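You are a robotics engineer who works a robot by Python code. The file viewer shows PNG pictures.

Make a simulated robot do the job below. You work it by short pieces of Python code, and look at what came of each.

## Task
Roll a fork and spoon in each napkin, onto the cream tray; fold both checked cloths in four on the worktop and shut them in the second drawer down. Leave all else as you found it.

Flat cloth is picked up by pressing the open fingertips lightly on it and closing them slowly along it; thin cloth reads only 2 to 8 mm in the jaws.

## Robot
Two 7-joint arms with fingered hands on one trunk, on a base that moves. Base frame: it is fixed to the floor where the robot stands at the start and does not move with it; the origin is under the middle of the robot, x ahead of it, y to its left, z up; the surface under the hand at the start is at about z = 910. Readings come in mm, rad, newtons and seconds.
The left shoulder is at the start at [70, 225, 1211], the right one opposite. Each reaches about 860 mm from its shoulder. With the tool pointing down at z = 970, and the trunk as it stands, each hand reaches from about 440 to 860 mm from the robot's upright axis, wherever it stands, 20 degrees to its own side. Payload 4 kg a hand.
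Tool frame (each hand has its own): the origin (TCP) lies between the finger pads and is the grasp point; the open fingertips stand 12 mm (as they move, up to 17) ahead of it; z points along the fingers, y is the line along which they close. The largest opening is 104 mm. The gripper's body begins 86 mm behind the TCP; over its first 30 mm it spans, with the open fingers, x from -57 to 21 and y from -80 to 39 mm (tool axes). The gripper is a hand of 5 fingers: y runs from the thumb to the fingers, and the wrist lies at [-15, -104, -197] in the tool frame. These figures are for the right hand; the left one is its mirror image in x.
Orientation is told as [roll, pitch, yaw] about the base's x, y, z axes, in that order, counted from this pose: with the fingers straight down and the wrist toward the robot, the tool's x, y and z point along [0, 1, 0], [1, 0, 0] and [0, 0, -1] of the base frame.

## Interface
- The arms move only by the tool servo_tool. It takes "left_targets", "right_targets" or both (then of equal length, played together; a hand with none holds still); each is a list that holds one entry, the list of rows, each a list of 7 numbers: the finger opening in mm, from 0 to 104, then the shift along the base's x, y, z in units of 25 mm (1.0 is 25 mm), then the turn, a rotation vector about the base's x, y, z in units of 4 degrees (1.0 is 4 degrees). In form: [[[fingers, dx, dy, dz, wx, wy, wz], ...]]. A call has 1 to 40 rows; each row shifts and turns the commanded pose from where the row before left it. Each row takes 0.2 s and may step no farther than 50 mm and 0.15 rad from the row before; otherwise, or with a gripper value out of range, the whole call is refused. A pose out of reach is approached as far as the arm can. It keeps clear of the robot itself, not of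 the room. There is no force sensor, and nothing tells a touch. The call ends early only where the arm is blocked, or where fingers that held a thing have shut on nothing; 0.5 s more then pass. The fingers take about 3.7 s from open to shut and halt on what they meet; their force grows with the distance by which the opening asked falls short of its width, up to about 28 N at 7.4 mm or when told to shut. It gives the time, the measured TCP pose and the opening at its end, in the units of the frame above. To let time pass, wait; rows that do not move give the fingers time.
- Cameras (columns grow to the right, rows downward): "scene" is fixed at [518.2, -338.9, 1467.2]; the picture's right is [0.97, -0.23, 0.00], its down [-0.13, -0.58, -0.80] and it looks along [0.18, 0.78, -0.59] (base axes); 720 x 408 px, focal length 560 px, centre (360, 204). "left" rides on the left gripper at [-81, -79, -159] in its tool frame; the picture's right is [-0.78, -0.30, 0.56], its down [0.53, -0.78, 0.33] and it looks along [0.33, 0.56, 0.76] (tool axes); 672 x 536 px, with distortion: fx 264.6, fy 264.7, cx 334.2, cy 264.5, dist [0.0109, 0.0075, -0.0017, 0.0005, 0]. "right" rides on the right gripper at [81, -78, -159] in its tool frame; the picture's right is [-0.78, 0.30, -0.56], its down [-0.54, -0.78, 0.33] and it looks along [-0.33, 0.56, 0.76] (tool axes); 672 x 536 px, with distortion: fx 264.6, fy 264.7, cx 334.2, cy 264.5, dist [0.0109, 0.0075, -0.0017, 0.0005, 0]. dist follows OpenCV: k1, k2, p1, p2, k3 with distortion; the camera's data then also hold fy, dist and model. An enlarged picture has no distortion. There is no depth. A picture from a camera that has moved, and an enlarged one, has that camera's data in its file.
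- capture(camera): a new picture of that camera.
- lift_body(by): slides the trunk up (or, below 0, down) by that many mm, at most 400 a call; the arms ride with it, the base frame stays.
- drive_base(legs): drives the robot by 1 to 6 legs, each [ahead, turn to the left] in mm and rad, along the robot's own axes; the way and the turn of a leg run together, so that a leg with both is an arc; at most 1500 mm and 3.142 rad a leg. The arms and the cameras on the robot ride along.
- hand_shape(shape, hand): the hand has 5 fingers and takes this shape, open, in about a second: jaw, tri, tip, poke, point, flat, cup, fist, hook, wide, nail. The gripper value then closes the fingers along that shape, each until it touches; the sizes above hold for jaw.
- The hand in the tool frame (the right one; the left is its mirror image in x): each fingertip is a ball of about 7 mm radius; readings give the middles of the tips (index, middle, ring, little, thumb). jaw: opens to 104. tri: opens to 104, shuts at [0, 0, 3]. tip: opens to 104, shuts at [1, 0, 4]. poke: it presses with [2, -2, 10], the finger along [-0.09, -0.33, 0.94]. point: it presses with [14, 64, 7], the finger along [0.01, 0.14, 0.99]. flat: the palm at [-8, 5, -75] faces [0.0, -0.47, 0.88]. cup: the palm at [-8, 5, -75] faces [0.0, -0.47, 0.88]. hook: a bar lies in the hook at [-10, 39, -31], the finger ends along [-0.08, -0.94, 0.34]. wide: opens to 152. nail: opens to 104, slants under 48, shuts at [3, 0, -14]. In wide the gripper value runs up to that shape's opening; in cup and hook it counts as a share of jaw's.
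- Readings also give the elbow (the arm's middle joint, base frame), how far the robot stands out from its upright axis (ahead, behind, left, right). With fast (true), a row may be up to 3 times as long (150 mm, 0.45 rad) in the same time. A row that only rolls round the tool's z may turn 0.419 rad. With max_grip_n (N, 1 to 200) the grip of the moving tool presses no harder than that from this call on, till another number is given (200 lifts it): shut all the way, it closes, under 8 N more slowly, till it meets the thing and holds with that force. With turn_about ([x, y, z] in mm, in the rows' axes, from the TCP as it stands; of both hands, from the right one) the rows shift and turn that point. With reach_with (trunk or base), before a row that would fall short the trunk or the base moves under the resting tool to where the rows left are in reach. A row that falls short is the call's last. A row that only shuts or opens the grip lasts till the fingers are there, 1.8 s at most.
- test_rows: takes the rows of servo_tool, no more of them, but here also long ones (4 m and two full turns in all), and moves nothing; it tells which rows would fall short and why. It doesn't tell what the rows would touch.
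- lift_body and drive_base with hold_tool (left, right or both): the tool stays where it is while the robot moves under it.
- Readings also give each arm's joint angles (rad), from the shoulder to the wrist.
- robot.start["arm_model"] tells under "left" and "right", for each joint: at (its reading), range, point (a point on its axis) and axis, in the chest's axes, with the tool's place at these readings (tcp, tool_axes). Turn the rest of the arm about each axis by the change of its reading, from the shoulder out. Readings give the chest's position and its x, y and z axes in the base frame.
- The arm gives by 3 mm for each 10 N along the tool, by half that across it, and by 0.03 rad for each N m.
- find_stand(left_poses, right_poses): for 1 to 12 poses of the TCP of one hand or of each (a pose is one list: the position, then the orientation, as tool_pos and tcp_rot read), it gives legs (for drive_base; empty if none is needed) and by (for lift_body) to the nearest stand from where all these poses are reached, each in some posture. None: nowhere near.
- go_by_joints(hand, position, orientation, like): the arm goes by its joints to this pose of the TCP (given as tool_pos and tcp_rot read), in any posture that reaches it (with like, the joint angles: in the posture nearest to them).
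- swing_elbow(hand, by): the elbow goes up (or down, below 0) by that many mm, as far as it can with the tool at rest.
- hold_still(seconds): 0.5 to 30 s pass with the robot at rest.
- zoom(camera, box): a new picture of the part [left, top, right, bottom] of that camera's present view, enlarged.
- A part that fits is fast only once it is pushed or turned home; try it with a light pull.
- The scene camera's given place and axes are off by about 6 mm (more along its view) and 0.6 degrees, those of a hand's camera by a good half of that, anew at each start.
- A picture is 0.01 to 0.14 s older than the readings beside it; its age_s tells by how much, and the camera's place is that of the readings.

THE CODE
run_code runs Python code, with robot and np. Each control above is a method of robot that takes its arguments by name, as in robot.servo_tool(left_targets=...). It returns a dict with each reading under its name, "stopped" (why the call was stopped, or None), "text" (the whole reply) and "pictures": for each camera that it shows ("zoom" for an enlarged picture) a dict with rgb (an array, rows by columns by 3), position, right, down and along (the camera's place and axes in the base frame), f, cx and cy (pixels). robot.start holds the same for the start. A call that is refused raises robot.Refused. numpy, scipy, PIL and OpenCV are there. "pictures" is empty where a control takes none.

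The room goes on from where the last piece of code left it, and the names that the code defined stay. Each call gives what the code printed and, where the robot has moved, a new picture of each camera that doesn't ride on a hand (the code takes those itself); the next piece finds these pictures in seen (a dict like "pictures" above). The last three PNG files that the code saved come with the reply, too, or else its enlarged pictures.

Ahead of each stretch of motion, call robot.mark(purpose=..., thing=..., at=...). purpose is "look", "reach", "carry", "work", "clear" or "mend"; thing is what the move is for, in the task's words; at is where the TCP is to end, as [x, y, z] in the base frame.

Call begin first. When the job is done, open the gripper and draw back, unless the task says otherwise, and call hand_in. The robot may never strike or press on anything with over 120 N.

Request:
begin()

```text
The code runs in /workdir/runs/start0.
clock: 0.0
left_tool_pos: [429.5, 350.3, 1103.0]
left_tcp_rot: [-0.002, 0.0, 0.002]
left_finger_gap: 103.7
left_shape: jaw
left_fingertips: [[-5.5, 57.9, 3.0], [11.1, 59.5, 3.9], [27.9, 59.1, -0.2], [43.1, 57.6, -19.3], [0.4, -59.3, 2.5]]
left_joint angles: [0.471, 1.171, 0.079, 2.279, 1.201, -1.742, 0.628]
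left_elbow: [145.0, 530.0, 1107.0]
right_tool_pos: [509.0, 9.6, 1104.1]
right_tcp_rot: [0.0, -0.002, 0.0]
right_finger_gap: 103.7
right_shape: jaw
right_fingertips: [[6.6, 58.2, 2.2], [-11.1, 58.4, 3.9], [-27.9, 59.1, -0.5], [-42.5, 57.5, -19.0], [-0.3, -58.9, 1.8]]
right_joint angles: [1.672, 0.323, -1.395, 1.881, -2.068, 1.709, -1.665]
right_elbow: [387.0, -311.0, 1247.0]
trunk travel left (down, up): [-706.0, 234.0]
robot x, y, heading: [1.5, 3.3, -0.003]
stands out: [580.0, 270.0, 610.0, 370.0]
chest position: [0.2, 0.2, 1211.2]
chest axes: [[1.0, 0.0, -0.0002], [0.0, 1.0, -0.0002], [0.0002, 0.0002, 1.0]]
at 0 s; pictures: scene
```

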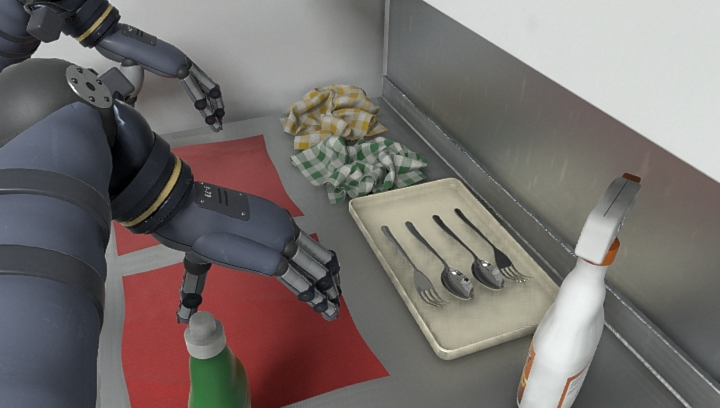

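```python
from PIL import Image
import json
def save(p,name):
    Image.fromarray(p['rgb']).save(name)
print(robot.start.keys())
for c in ['left','right']:
    r=robot.capture(camera=c)
    p=r['pictures'][c]
    save(p,c+'.png')
    print({k:v for k,v in p.items() if k!='rgb'})
p=robot.start['pictures']['scene']
print({k:v for k,v in p.items() if k!='rgb'})
print(robot.start['arm_model'])
Image.fromarray(p['rgb']).resize((1440,816),Image.LANCZOS).save('scene2.png')
print([m for m in dir(robot) if not m.startswith('_')])
```

```text
dict_keys(['stopped', 'text', 'clock', 'left_tool_pos', 'left_tcp_rot', 'left_finger_gap', 'left_shape', 'left_fingertips', 'left_joint angles', 'left_elbow', 'right_tool_pos', 'right_tcp_rot', 'right_finger_gap', 'right_shape', 'right_fingertips', 'right_joint angles', 'right_elbow', 'trunk travel left (down, up)', 'robot x, y, heading', 'stands out', 'chest position', 'chest axes', 'pictures', 'arm_model'])
{'position': array([ 351.6,  268.7, 1262.2]), 'right': array([-0.2932, -0.7777, -0.5561]), 'down': array([-0.7773,  0.5325, -0.335 ]), 'along': array([ 0.5566,  0.334 , -0.7606]), 'f': 264.6, 'cx': 334.2, 'cy': 264.5, 'fy': 264.7, 'dist': array([ 0.0109,  0.0075, -0.0017,  0.0005,  0.    ]), 'model': 'radial', 'age_s': 0.031}
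{'position': array([ 430.1,   90.7, 1262.8]), 'right': array([ 0.2956, -0.7754,  0.558 ]), 'down': array([-0.7755, -0.5359, -0.3338]), 'along': array([ 0.5579, -0.334 , -0.7597]), 'f': 264.6, 'cx': 334.2, 'cy': 264.5, 'fy': 264.7, 'dist': array([ 0.0109,  0.0075, -0.0017,  0.0005,  0.    ]), 'model': 'radial', 'age_s': 0.033}
{'position': array([ 518.2, -338.9, 1467.2]), 'right': array([ 0.9742, -0.2256,  0.    ]), 'down': array([-0.1342, -0.5796, -0.8037]), 'along': array([ 0.1813,  0.783 , -0.595 ]), 'f': 560.5, 'cx': 360.0, 'cy': 204.0, 'age_s': 0.034}
{'left': {'at': [0.47072, 1.17199, 0.07906, 2.2801, 1.20026, -1.74236, 0.62779], 'range': [[-1.15192, 2.96706], [-0.40143, 2.56563], [-2.56563, 2.56563], [0.03491, 2.51327], [-2.86234, 2.86234], [-2.00713, 2.00713], [-3.00197, 3.00197]], 'point': [[69.8, 154.8, 0.1], [69.8, 224.8, 0.1], [87.2, 316.0, -34.1], [145.0, 529.5, -103.7], [211.9, 486.7, -40.9], [324.5, 365.1, 89.3], [357.6, 365.0, 45.4]], 'axis': [[0.0, -1.0, -0.0002], [0.8912, -0.0001, 0.4536], [-0.1761, -0.9216, 0.3459], [0.4871, -0.387, -0.7829], [-0.5343, 0.577, -0.6177], [-0.4675, -0.8106, -0.3528], [-0.6027, 0.0003, 0.798]], 'slides': [False, False, False, False, False, False, False], 'tcp': [429.2, 349.9, -107.8], 'tool_axes': [[-0.0015, 1.0, -0.0015], [1.0, 0.0015, 0.0011], [0.0011, -0.0015, -1.0]]}, 'right': {'at': [1.67185, 0.32236, -1.39539, 1.88112, -2.06856, 1.70938, -1.66522], 'range': [[-1.15192, 2.96706], [-0.40143, 2.56563], [-2.56563, 2.56563], [0.03491, 2.51327], [-2.86234, 2.86234], [-2.00713, 2.00713], [-3.00197, 3.00197]], 'point': [[69.8, -155.2, 0.1], [69.8, -225.2, 0.0], [163.2, -256.6, 9.5], [387.1, -311.1, 35.7], [405.9, -213.6, 55.3], [403.9, -5.7, 90.4], [437.1, -5.7, 46.5]], 'axis': [[0.0, -1.0, -0.0002], [0.101, 0.0002, -0.9949],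 [0.9436, -0.3168, 0.0957], [-0.1545, -0.1657, 0.974], [-0.0093, 0.986, 0.1663], [-0.7944, 0.0937, -0.6002], [0.6028, 0.0001, -0.7979]], 'slides': [False, False, False, False, False, False, False], 'tcp': [508.6, 9.3, -106.7], 'tool_axes': [[-0.0006, 1.0, -0.0003], [1.0, 0.0006, 0.0013], [0.0013, -0.0003, -1.0]]}}
['Refused', 'start']
at 0 s; pictures: left.png, right.png, scene2.png
```

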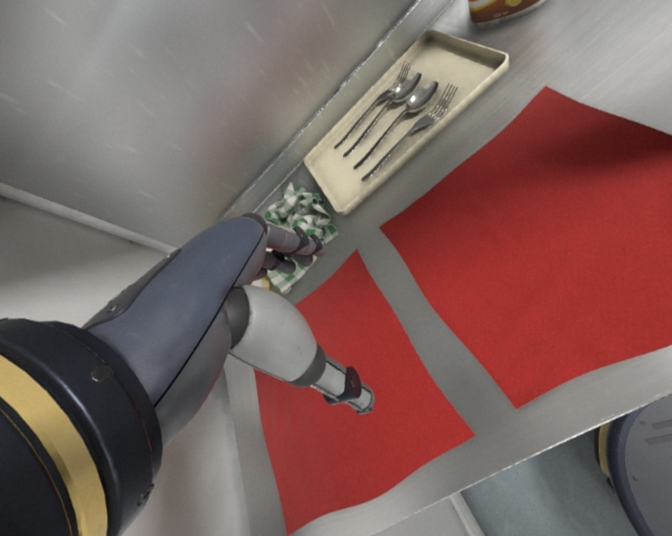

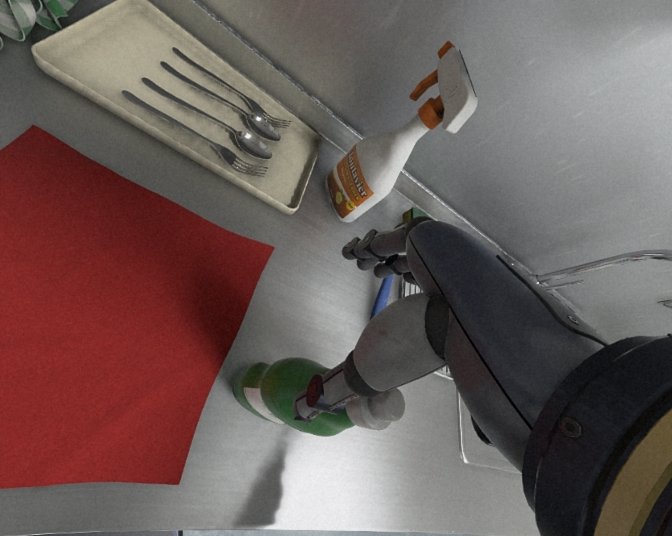

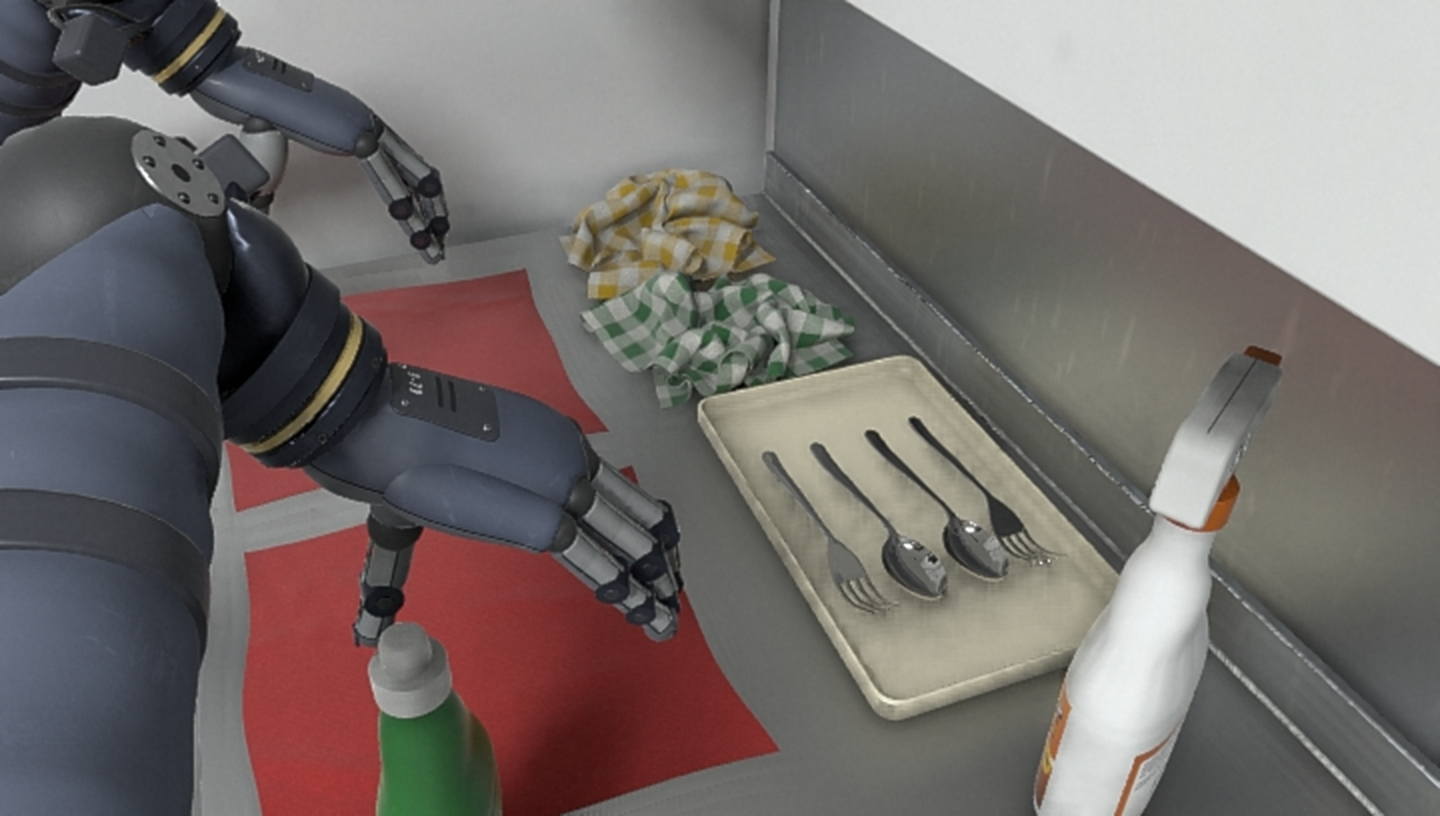

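```python
import cv2
from PIL import Image, ImageDraw
from scipy.spatial.transform import Rotation as Rot
np.set_printoptions(precision=1,suppress=True)
def proj(p,P):
    P=np.asarray(P,float); d=P-p['position']
    x=d@p['right']; y=d@p['down']; z=d@p['along']
    z=np.where(z>1,z,np.nan)
    x=x/z;y=y/z
    if 'dist' in p and p['dist'] is not None:
        k1,k2,p1,p2,k3=p['dist']; r2=x*x+y*y
        f=1+k1*r2+k2*r2**2+k3*r2**3
        x,y=x*f+2*p1*x*y+p2*(r2+2*x*x), y*f+p1*(r2+2*y*y)+2*p2*x*y
    return np.stack([x*p['f']+p['cx'],y*p.get('fy',p['f'])+p['cy']],-1)
def ray(p,uv):
    u,v=uv
    x=(u-p['cx'])/p['f']; y=(v-p['cy'])/p.get('fy',p['f'])
    if 'dist' in p and p['dist'] is not None:
        x,y=cv2.undistortPoints(np.array([[[x,y]]],float),np.eye(3),np.array(p['dist'],float))[0,0]
    d=x*p['right']+y*p['down']+p['along']
    return d/np.linalg.norm(d)
def bp(p,uv,z=910):
    d=ray(p,uv); return p['position']+d*(z-p['position'][2])/d[2]
def tri(*obs):
    A=np.zeros((3,3));b=np.zeros(3)
    for p,uv in obs:
        d=ray(p,uv);M=np.eye(3)-np.outer(d,d);A+=M;b+=M@p['position']
    X=np.linalg.solve(A,b)
    return X,[np.linalg.norm(np.cross(X-p['position'],ray(p,uv))).round(1) for p,uv in obs]
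def ortho(p,xr=(250,950),yr=(-250,850),z=910,s=1.2,grid=50,name=None,marks=()):
    # picture: up=+x, left=+y
    W=int((yr[1]-yr[0])*s);H=int((xr[1]-xr[0])*s)
    Y,X=np.meshgrid(yr[1]-(np.arange(W)+.5)/s,xr[1]-(np.arange(H)+.5)/s)
    uv=proj(p,np.stack([X,Y,np.full_like(X,z)],-1)); uv=np.nan_to_num(uv,nan=-10).astype(np.float32)
    im=cv2.remap(p['rgb'],uv[...,0],uv[...,1],cv2.INTER_CUBIC)
    I=Image.fromarray(im).convert('RGB');D=ImageDraw.Draw(I,'RGBA')
    if grid:
        for x in range(int(np.ceil(xr[0]/grid))*grid,int(xr[1])+1,grid):
            v=(xr[1]-x)*s;D.line([(0,v),(W,v)],fill=(0,255,255,70));D.text((2,v),str(x),fill=(255,255,0))
        for y in range(int(np.ceil(yr[0]/grid))*grid,int(yr[1])+1,grid):
            u=(yr[1]-y)*s;D.line([(u,0),(u,H)],fill=(0,255,255,70));D.text((u+2,2),str(y),fill=(255,255,0))
    for m in marks:
        u=(yr[1]-m[1])*s;v=(xr[1]-m[0])*s;D.ellipse([u-3,v-3,u+3,v+3],outline=(255,0,255,255))
    if name:I.save(name)
    return I
S0=robot.start['pictures']['scene']
L0=robot.capture(camera='left')['pictures']['left'];R0=robot.capture(camera='right')['pictures']['right']
ortho(S0,name='a.png');ortho(L0,name='b.png');ortho(R0,name='c.png')
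print(tri((S0,(389,375)),(L0,(546,87)),(R0,(274,247))))
print(tri((S0,(123,277)),(L0,(517,408))))
print(tri((S0,(317,233)),(L0,(380,228)),(R0,(34,124))))
```

```text
(array([643.8,  46.7, 920.6]), [np.float64(1.8), np.float64(3.8), np.float64(4.4)])
(array([330. , 290.2, 920.3]), [np.float64(5.9), np.float64(5.9)])
(array([606.1, 318.4, 923.6]), [np.float64(2.9), np.float64(3.2), np.float64(4.2)])
at 0 s; pictures: a.png, b.png, c.png
```

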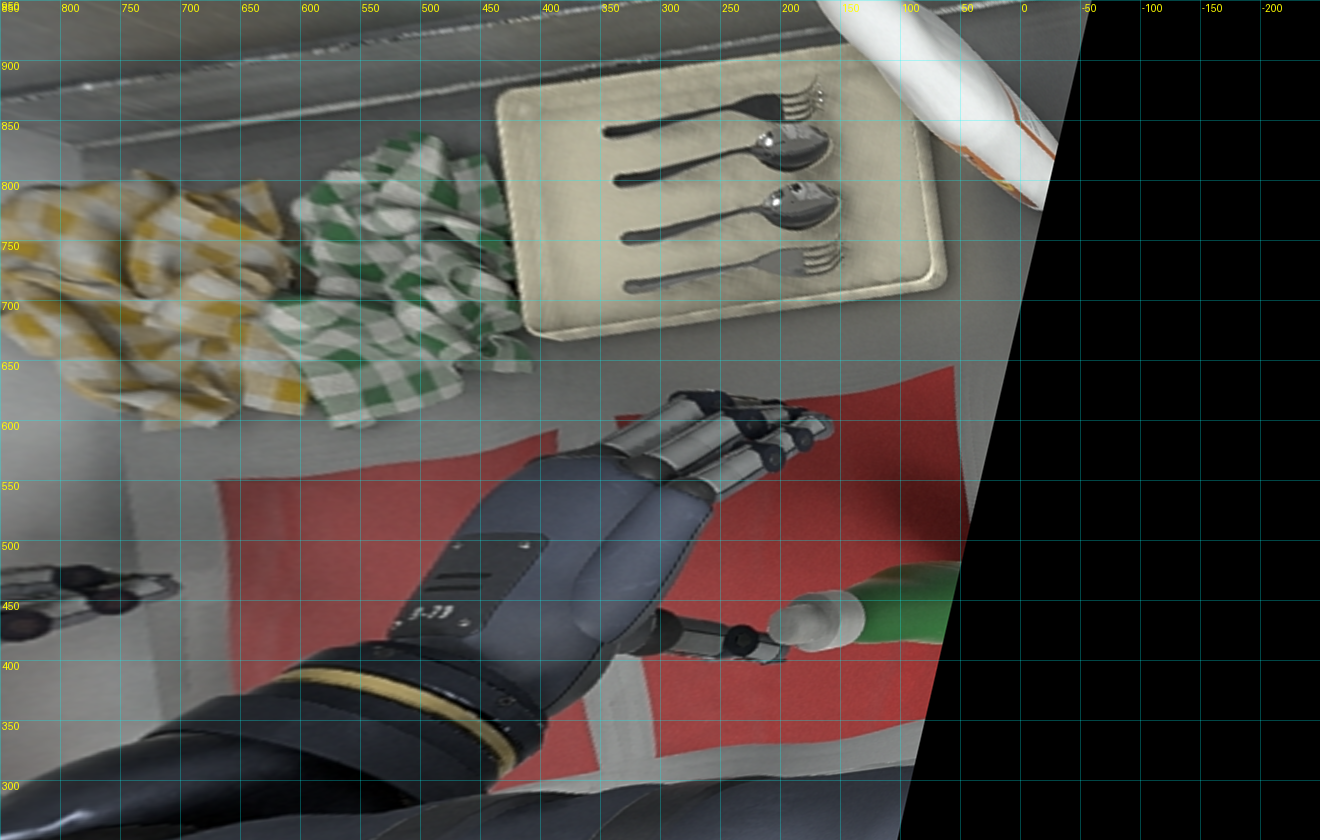

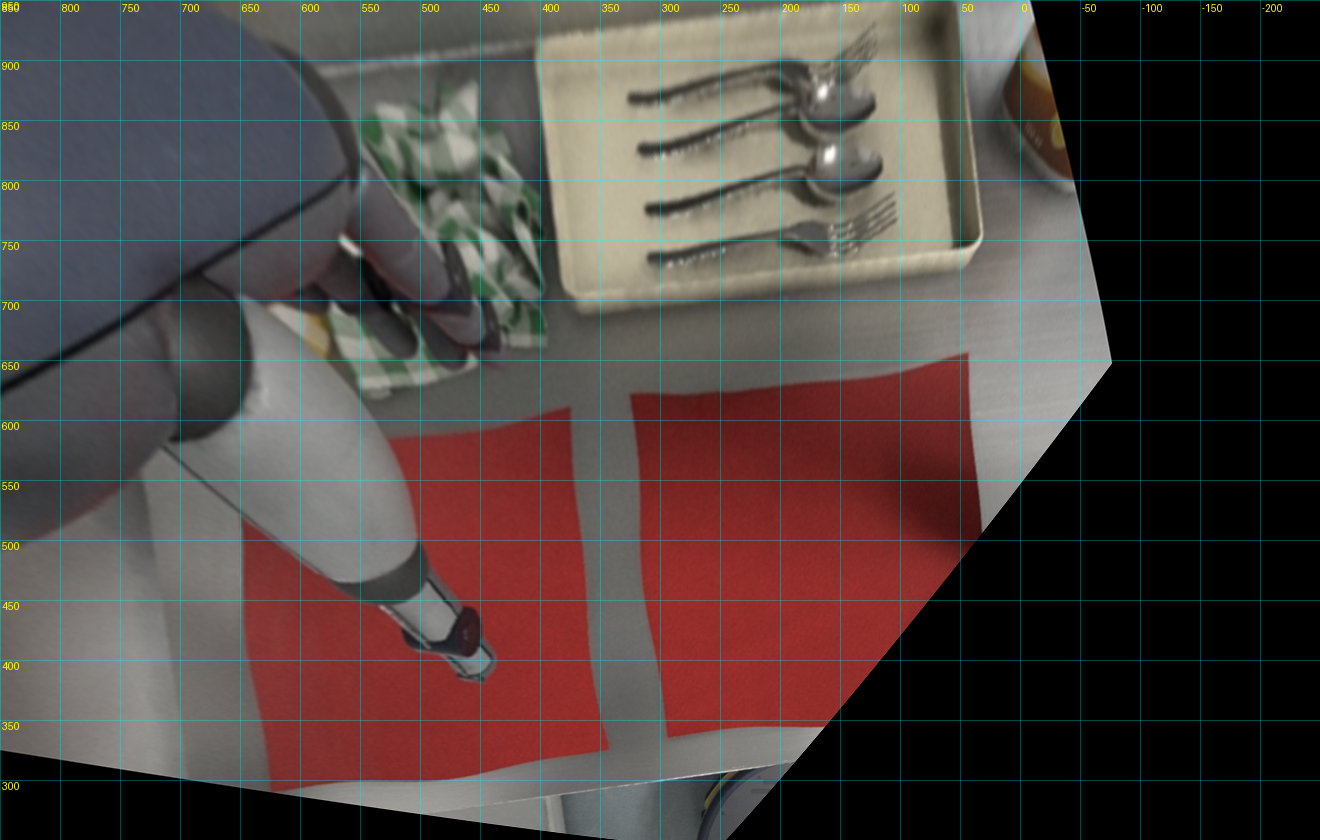

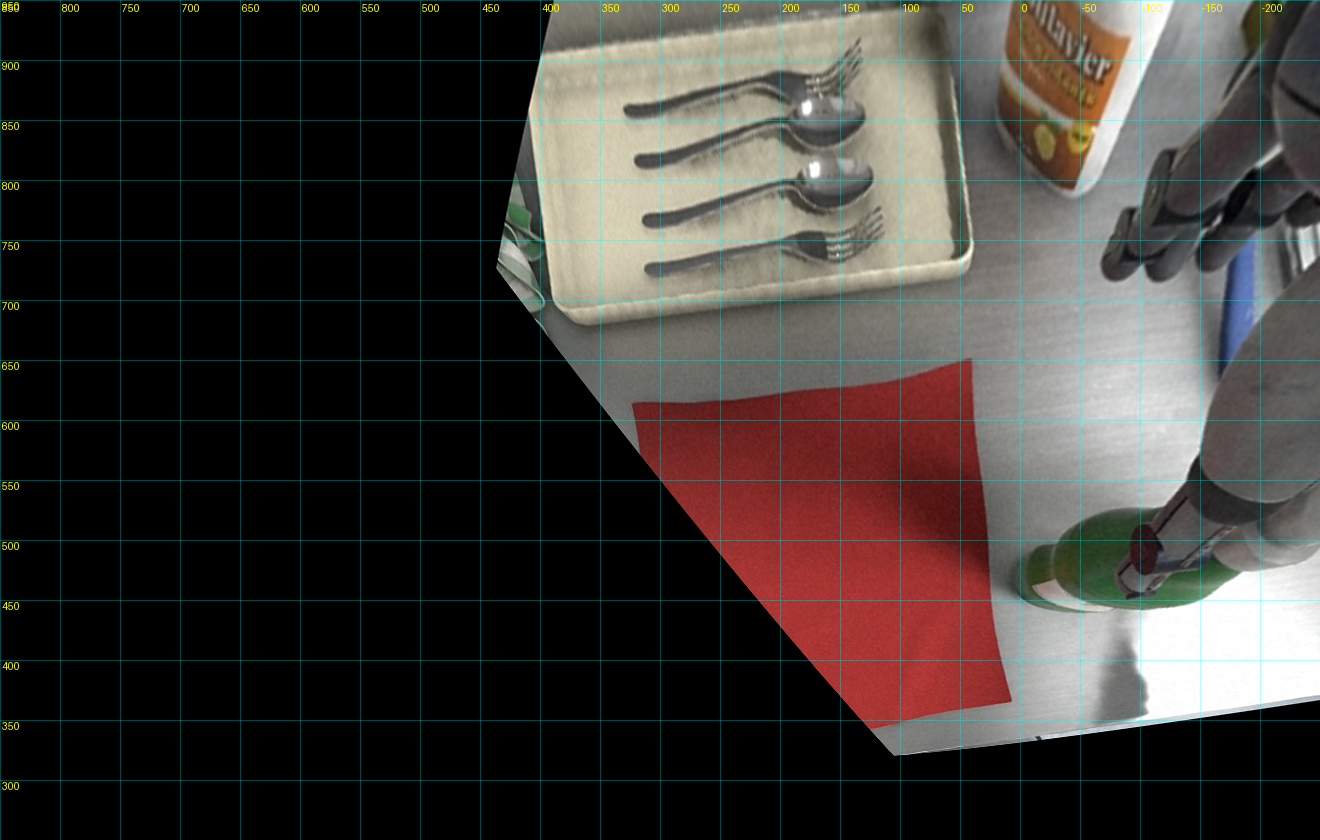

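```python
def zoom(cam,box,name=None):
    r=robot.zoom(camera=cam,box=list(map(int,box)));p=r['pictures']['zoom']
    if name: save(p,name)
    return p
Zc=zoom('scene',[260,70,450,215],'a.png');print(Zc['rgb'].shape,{k:v for k,v in Zc.items() if k!='rgb'})
Zt=zoom('scene',[370,190,545,325],'b.png')
Zl=zoom('left',[330,340,672,536],'c.png')
```

```text
(408, 720, 3) {'position': array([ 518.2, -338.9, 1467.2]), 'right': array([ 1. , -0.2,  0. ]), 'down': array([-0.1, -0.6, -0.8]), 'along': array([ 0.2,  0.8, -0.6]), 'f': 1577.1, 'cx': 374.1, 'cy': 377.0, 'age_s': 0.034}
at 0 s; pictures: a.png, b.png, c.png
```

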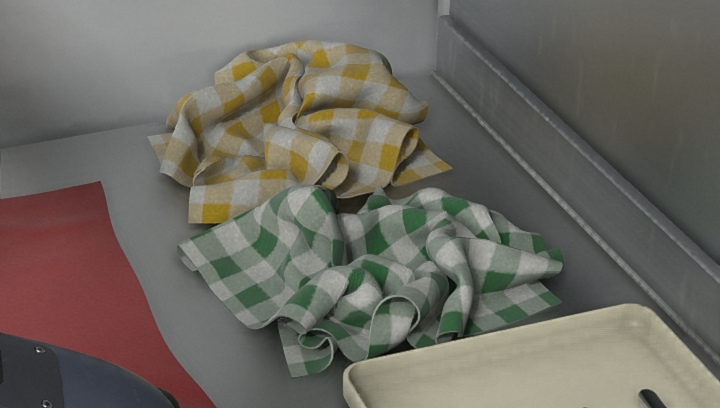

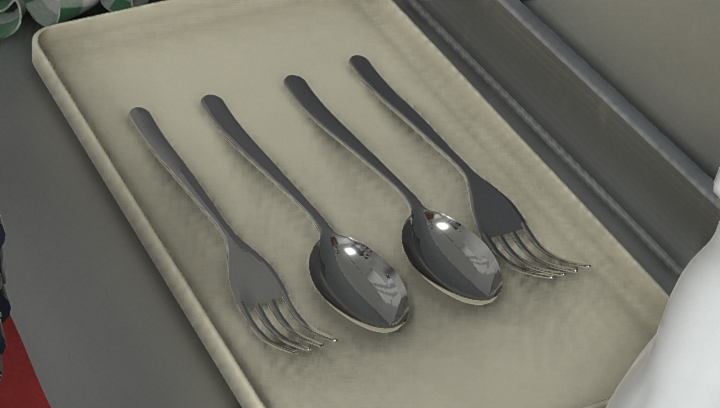

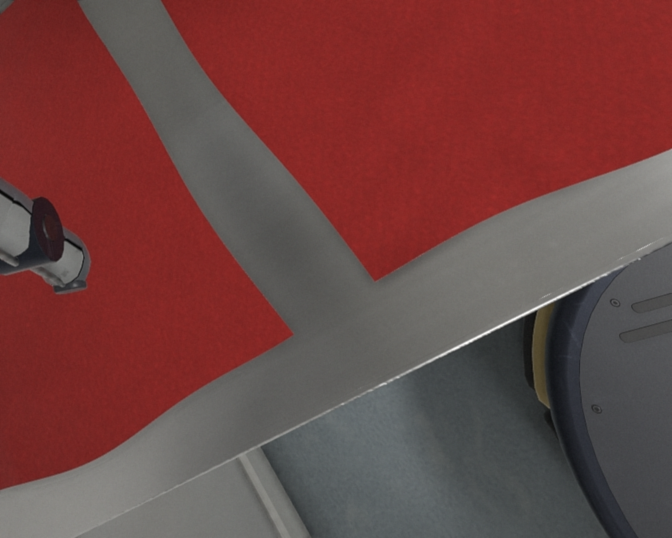

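```python
def zoom_at(cam,full,P,half=None,name=None):
    uv=proj(full,P); H,W=full['rgb'].shape[:2]
    hw=half or W/12; hh=hw*H/W
    u=np.clip(uv[0],hw,W-hw);v=np.clip(uv[1],hh,H-hh)
    return zoom(cam,[u-hw,v-hh,u+hw,v+hh],name)
def redmask(rgb):
    r,g,b=[rgb[...,i].astype(float) for i in range(3)]
    return (r>1.45*g+4)&(r>1.4*b+4)
def corner_of(p,P,dirn,rad=30,z=None):
    m=redmask(cv2.GaussianBlur(p['rgb'],(0,0),1.0)).astype(np.uint8)
    cs,_=cv2.findContours(m,cv2.RETR_EXTERNAL,cv2.CHAIN_APPROX_NONE)
    c=max(cs,key=cv2.contourArea)[:,0,:].astype(float)
    Q=np.array([bp(p,uv,P[2]) for uv in c])
    ok=np.linalg.norm(Q[:,:2]-np.array(P[:2]),axis=1)<rad
    s=np.where(ok,Q[:,:2]@np.array(dirn),-1e9)
    return c[np.argmax(s)]
cams={'scene':S0,'left':L0,'right':R0}
cor={'n1fr':([644,47,915],[1,-1],['scene','left','right']),
     'n1fl':([608,320,915],[1,1],['scene','left','right']),
     'n1nl':([330,292,915],[-1,1],['scene','left']),
     'n2fr':([600,378,915],[1,-1],['scene','left']),
     'n2nr':([320,345,915],[-1,-1],['scene','left']),
     'n1nr':([365,10,915],[-1,-1],['right']),
     'n2fl':([552,662,915],[1,1],['scene']),
     'n2nl':([292,620,915],[-1,1],['left'])}
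OBS={}
for k,(P,d,cl) in cor.items():
    o=[]
    for c in cl:
        z=zoom_at(c,cams[c],np.array(P,float)); uv=corner_of(z,P,d); o.append((z,uv)); OBS.setdefault(k,[]).append((c,z,uv))
        print(k,c,uv,bp(z,uv,912))
    if len(o)>1: print('   ',tri(*o))
Zh=zoom('scene',[160,230,360,343],'a.png')
Zh2=zoom('scene',[150,60,270,128+10],'b.png')
st=robot.start
def Rtool(rpy):
    R0_=np.array([[0,1,0],[1,0,0],[0,0,-1]],float).T
    return Rot.from_euler('xyz',rpy).as_matrix()@R0_
for h,Z,n in (('right',Zh,'a.png'),('left',Zh2,'b.png')):
    T=np.array(st[h+'_tool_pos'])+np.array(st[h+'_fingertips'])@Rtool(st[h+'_tcp_rot']).T
    I=Image.fromarray(Z['rgb']).resize((1440,816),Image.LANCZOS);D=ImageDraw.Draw(I)
    for t in T:
        u,v=(proj(Z,t)+.5)*2;r=7*Z['f']*2/((t-Z['position'])@Z['along']);D.ellipse([u-r,v-r,u+r,v+r],outline=(0,255,0))
    I.save(n)
```

```text
n1fr scene [360. 213.] [645.2  53.  912. ]
n1fr left [323. 257.] [653.7  44.7 912. ]
n1fr right [370. 273.] [650.3  39.9 912. ]
    (array([644.9,  45.9, 920.6]), [np.float64(1.9), np.float64(4.4), np.float64(4.7)])
n1fl scene [84.  0.] [548.5 429.7 912. ]
n1fl left [316. 254.] [619.4 324.5 912. ]
n1fl right [206. 267.] [613.1 321.7 912. ]
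    (array([555.5, 292.4, 999.8]), [np.float64(15.3), np.float64(18.3), np.float64(29.4)])
n1nl scene [324. 200.] [319.8 300.  912. ]
n1nl left [311. 244.] [334.7 293.6 912. ]
    (array([329.1, 291.3, 920.9]), [np.float64(6.3), np.float64(6.3)])
n2fr scene [331. 214.] [592.1 381.2 912. ]
n2fr left [347. 245.] [608.6 373.4 912. ]
    (array([593.1, 366.6, 926.9]), [np.float64(4.0), np.float64(4.0)])
n2nr scene [710. 250.] [402.4 312.3 912. ]
n2nr left [347. 230.] [325.1 341.4 912. ]
    (array([358.3, 353.9, 874. ]), [np.float64(36.3), np.float64(36.3)])
n1nr right [357. 269.] [365.6   6.7 912. ]
n2fl scene [357. 213.] [550.1 663.3 912. ]
n2nl left [350. 530.] [289.7 621.6 912. ]
at 0 s; pictures: a.png, b.png
```

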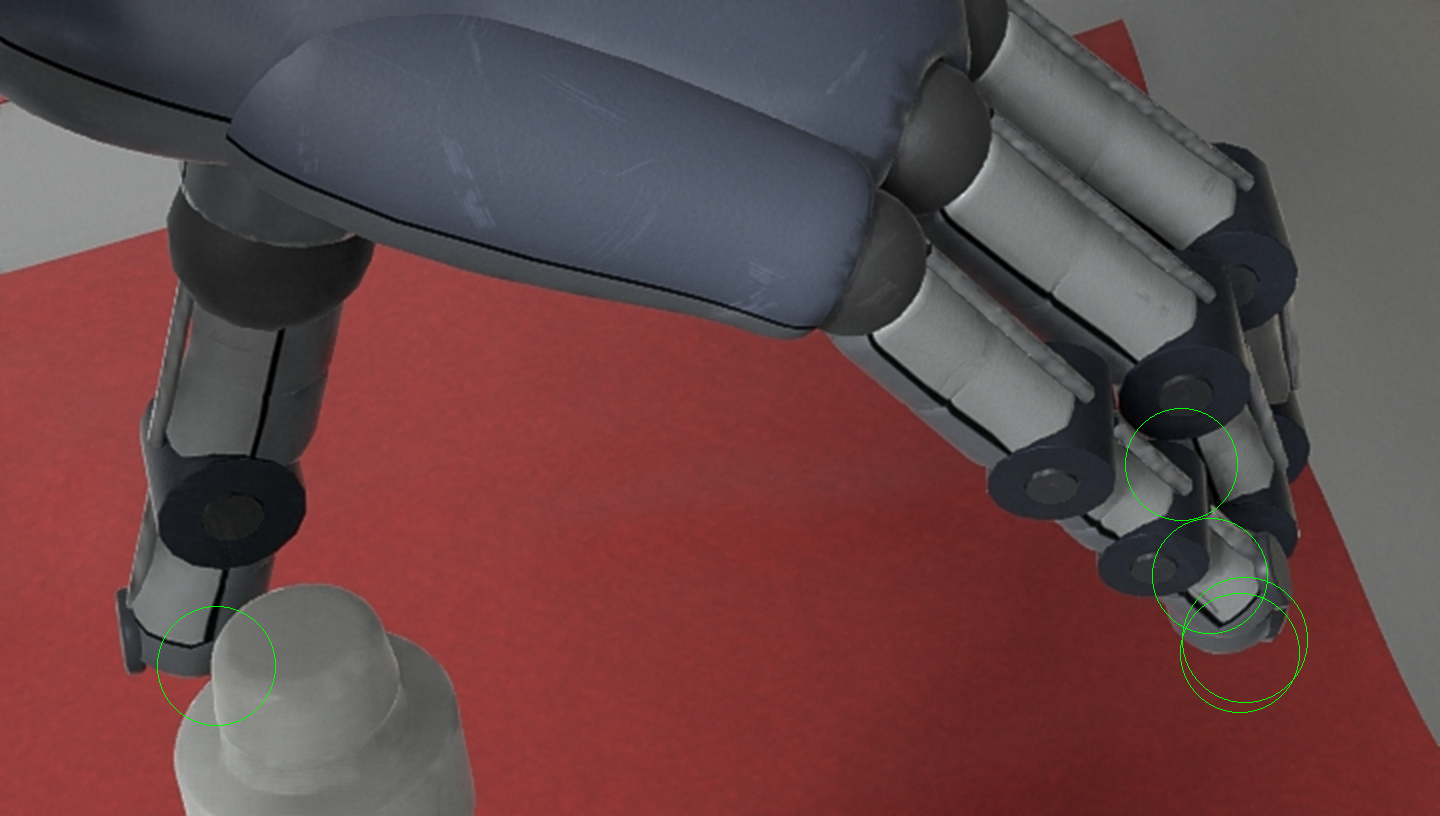

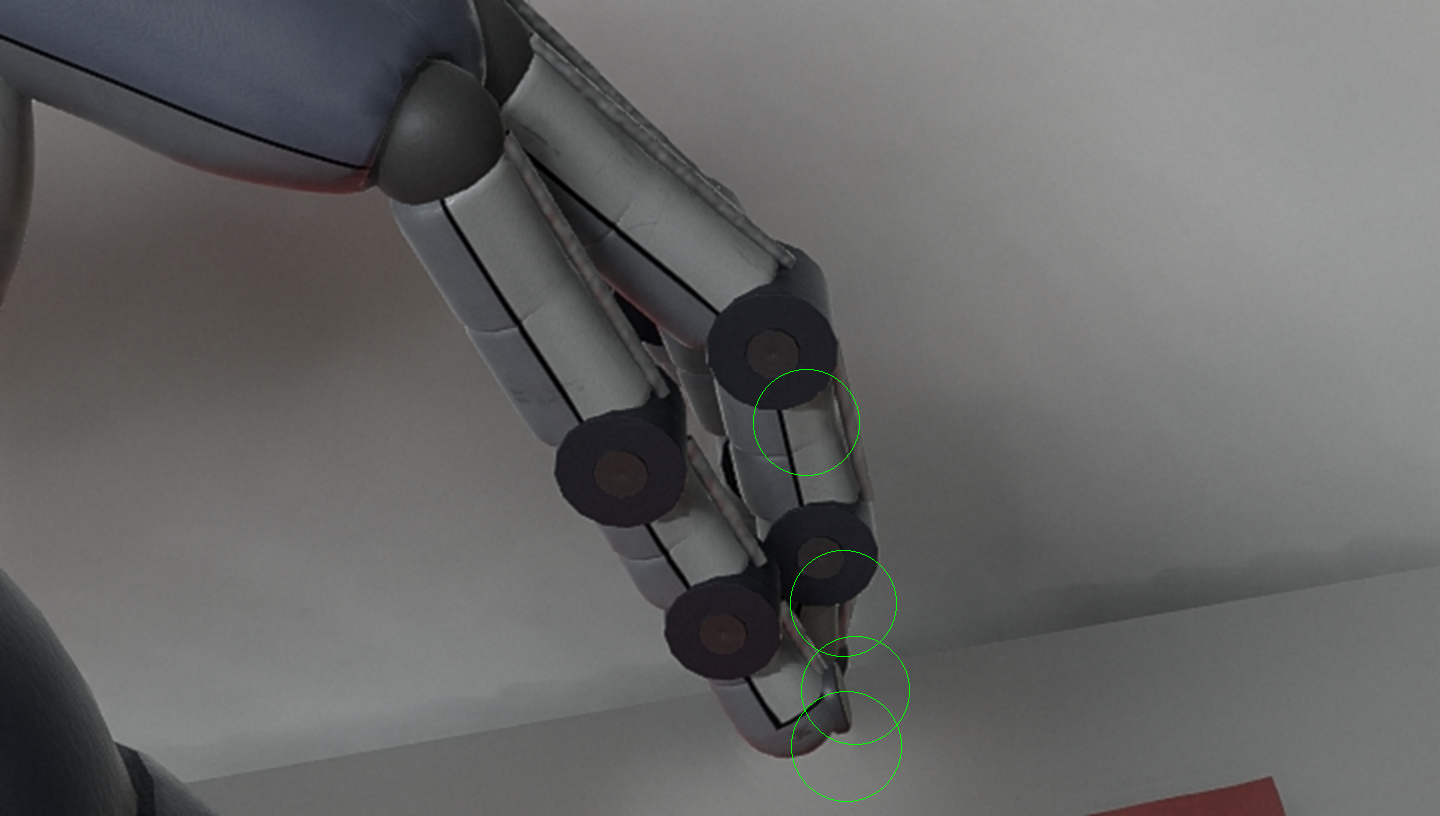

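```python
def tips(st,h):
    return np.array(st[h+'_tool_pos'])+np.array(st[h+'_fingertips'])@Rtool(st[h+'_tcp_rot']).T
def overlay(Z,T,name,k=2,rad=7):
    H,W=Z['rgb'].shape[:2]
    I=Image.fromarray(Z['rgb']).resize((W*k,H*k),Image.LANCZOS);D=ImageDraw.Draw(I)
    for i,t in enumerate(T):
        u,v=(proj(Z,t)+.5)*k
        if not np.isfinite(u): continue
        r=rad*Z['f']*k/((t-Z['position'])@Z['along']);D.ellipse([u-r,v-r,u+r,v+r],outline=(0,255,0));D.text((u,v),str(i),fill=(0,255,0))
    I.save(name)
ZLf=zoom('left',[190,210,460,430]);overlay(ZLf,tips(st,'left'),'a.png')
ZRf=zoom('right',[220,215,490,435]);overlay(ZRf,tips(st,'right'),'b.png')
for Z,h in((ZLf,'left'),(ZRf,'right')): print((proj(Z,tips(st,h))+.5)*2)
```

```text
[[666.6 205.7]
 [596.2 252. ]
 [513.1 296.1]
 [376.1 314.3]
 [885.8 939.3]]
[[622.2 169.1]
 [692.7 227.1]
 [778.5 266.1]
 [910.6 284.1]
 [405.9 903.8]]
at 0 s; pictures: a.png, b.png
```

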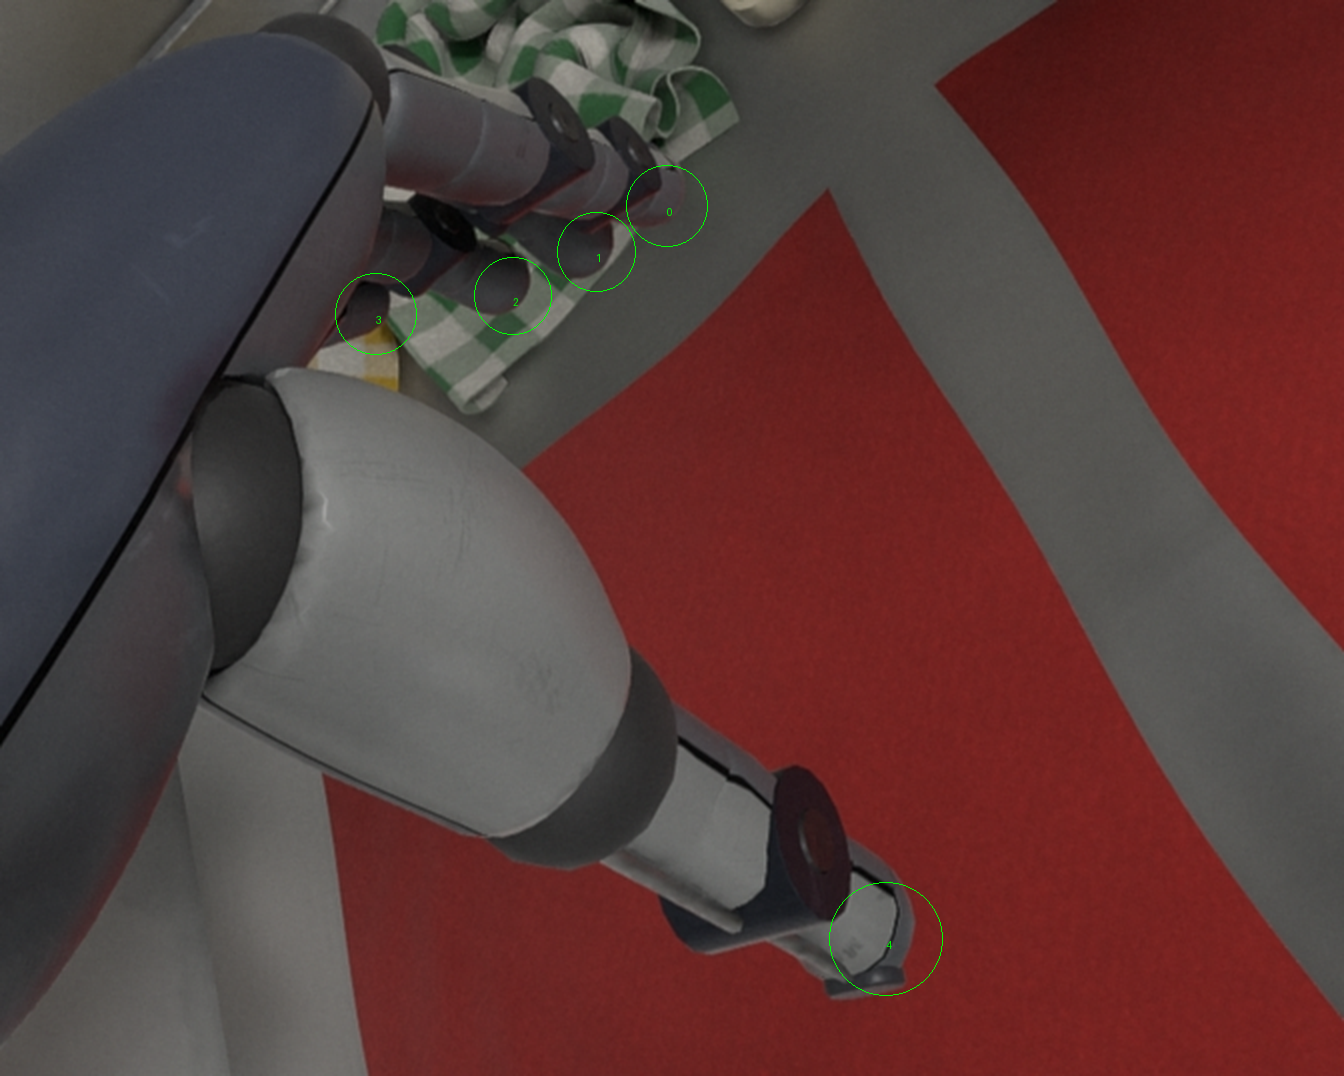

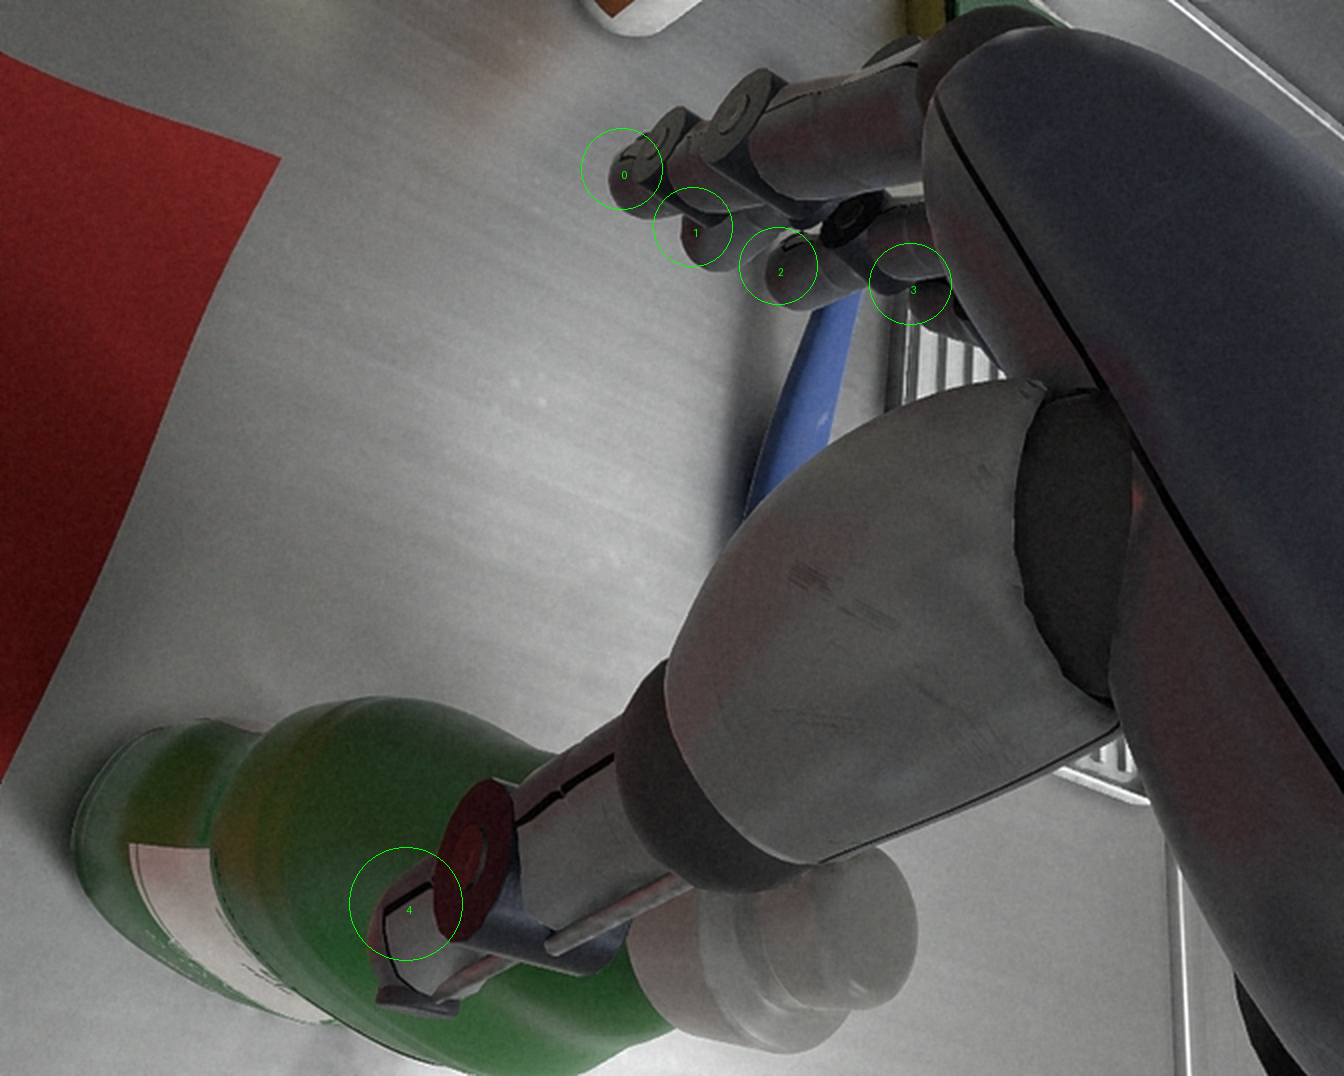

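```python
print('green cap top',tri((S0,(202,320)),(R0,(392,407))))
print('green base',bp(R0,(250,385),912))
print('spray top',tri((S0,(630,176)),(R0,(446,46))))
print('spray nozzle back',tri((S0,(588,240)),(R0,(455,125))))
for uv in [(0,533),(200,531),(500,531)]: print('edgeR',bp(R0,uv,912))
for uv in [(375,530),(452,494),(600,425),(660,398)]: print('edgeL',bp(L0,uv,912))
print('baseboard',bp(L0,(460,493),0),bp(L0,(483,535),0))
print('base rim',[bp(L0,uv,150) for uv in [(602,425),(600,465),(610,490),(640,535)]])
Zr=zoom('right',[60,400,330,536],'a.png')
Zr2=zoom('right',[330,100,672,536],'b.png')
r=robot.test_rows(left_targets=[[[60,10,-2,-7,0,0,0]]]);print(r['text'])
print(r.keys())
```

```text
green cap top (array([ 463.6,  -27.4, 1140.2]), [np.float64(2.7), np.float64(2.7)])
green base [466.  -16.1 912. ]
spray top (array([ 854. ,   20. , 1181.3]), [np.float64(2.2), np.float64(2.2)])
spray nozzle back (array([ 781.6,  -36. , 1161. ]), [np.float64(5.5), np.float64(5.5)])
edgeR [322.  105.8 912. ]
edgeR [338.8 -31.9 912. ]
edgeR [ 418.4 -535.6  912. ]
edgeL [275.1 490.  912. ]
edgeL [287.1 390.5 912. ]
edgeL [307.  242.8 912. ]
edgeL [313.8 196.2 912. ]
baseboard [116.6 678.2   0. ] [  7.7 665.2   0. ]
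base rim [array([209.1, 182.7, 150. ]), array([135. , 246.8, 150. ]), array([ 88.1, 263.2, 150. ]), array([ 10.7, 269.1, 150. ])]
every row is in reach
left fingertips at the last pose, as now bent (base frame): [[737.0, 294.0, 925.0], [738.0, 311.0, 924.0], [739.0, 328.0, 928.0], [736.0, 343.0, 947.0], [620.0, 300.0, 926.0]]
dict_keys(['stopped', 'text', 'every row is in reach', 'left fingertips at the last pose, as now bent (base frame)', 'pictures'])
at 0 s; pictures: scene, a.png, b.png
```

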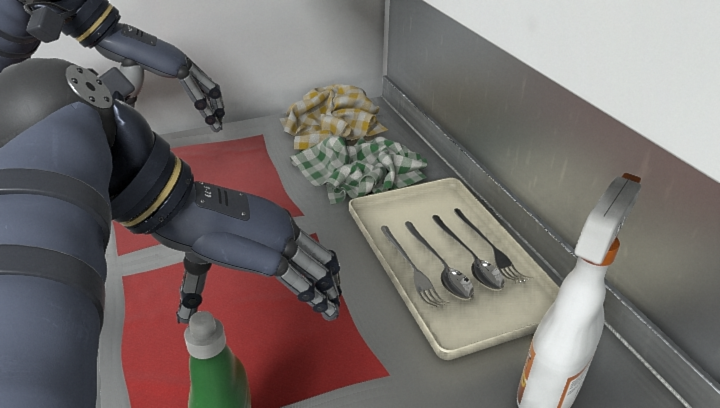

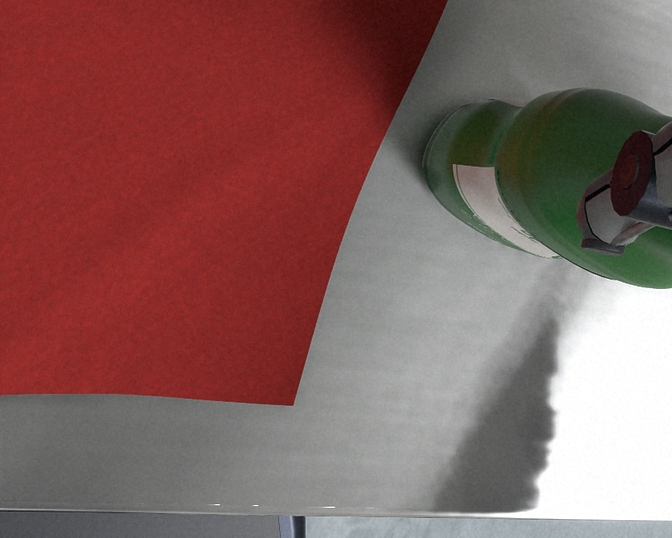

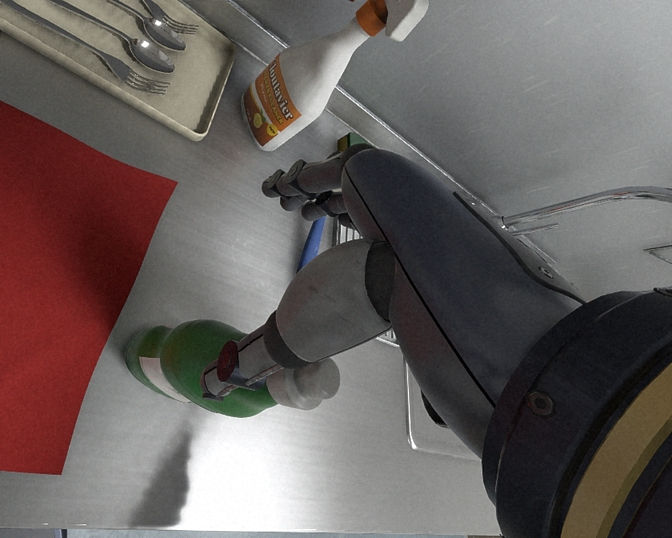

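```python
from scipy.optimize import least_squares
from scipy.spatial.transform import Slerp
AM=robot.start['arm_model']
def fk(h,q,st):
    m=AM[h];R=np.eye(3);t=np.zeros(3);pts=[]
    for i in range(7):
        p=np.array(m['point'][i]);a=np.array(m['axis'][i]);a=a/np.linalg.norm(a)
        pts.append(R@p+t)
        Ri=Rot.from_rotvec(a*(q[i]-m['at'][i])).as_matrix()
        t=R@(p-Ri@p)+t;R=R@Ri
    C=np.array(st['chest axes']).T;c=np.array(st['chest position'])
    return C@(R@np.array(m['tcp'])+t)+c, C@R@np.array(m['tool_axes']).T, np.array(pts)@C.T+c
for h in('left','right'):
    P,R,pts=fk(h,st[h+'_joint angles'],st);print(P,pts[[1,3,5]])
TH=np.radians(7.2)
U=np.array([np.cos(TH),np.sin(TH),0]);V=np.array([-np.sin(TH),np.cos(TH),0]);Zv=np.array([0,0,1.])
def W(u,v,z): return u*U+v*V+z*Zv
def uvz(P): P=np.asarray(P,float);return np.stack([P@U,P@V,P[...,2]],-1)
RD=Rtool([0,0,0])
def ori(yaw=0,pitch=0,roll=0):
    # yaw from the worktop's normal; pitch about the hand's sideways axis (+: fingers point back); roll about its forward axis
    return Rot.from_euler('z',TH+np.radians(yaw)).as_matrix()@Rot.from_euler('y',pitch,degrees=True).as_matrix()@Rot.from_euler('x',roll,degrees=True).as_matrix()@RD
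def rpy(R): return Rot.from_matrix(R@RD.T).as_euler('xyz')
ZtL=zoom('left',[310,30,490,200],'a.png')
ZtR=zoom('right',[105,35,305,195],'b.png')
print(ZtL['rgb'].shape,ZtR['rgb'].shape)
for Z,n in((ZtL,'a.png'),(ZtR,'b.png'),(Zt,'c.png')):
    H,W_=Z['rgb'].shape[:2];Image.fromarray(Z['rgb']).resize((W_*2,H*2),Image.LANCZOS).save(n)
```

```text
[ 429.6  349.9 1103.2] [[  70.   225.  1211.2]
 [ 145.3  529.6 1107.1]
 [ 325.   365.5 1300.3]]
[ 508.9    9.4 1104.6] [[  70.  -225.  1211.2]
 [ 387.2 -311.1 1246.9]
 [ 404.3   -5.7 1301.7]]
(538, 672, 3) (538, 672, 3)
at 0 s; pictures: a.png, b.png, c.png
```

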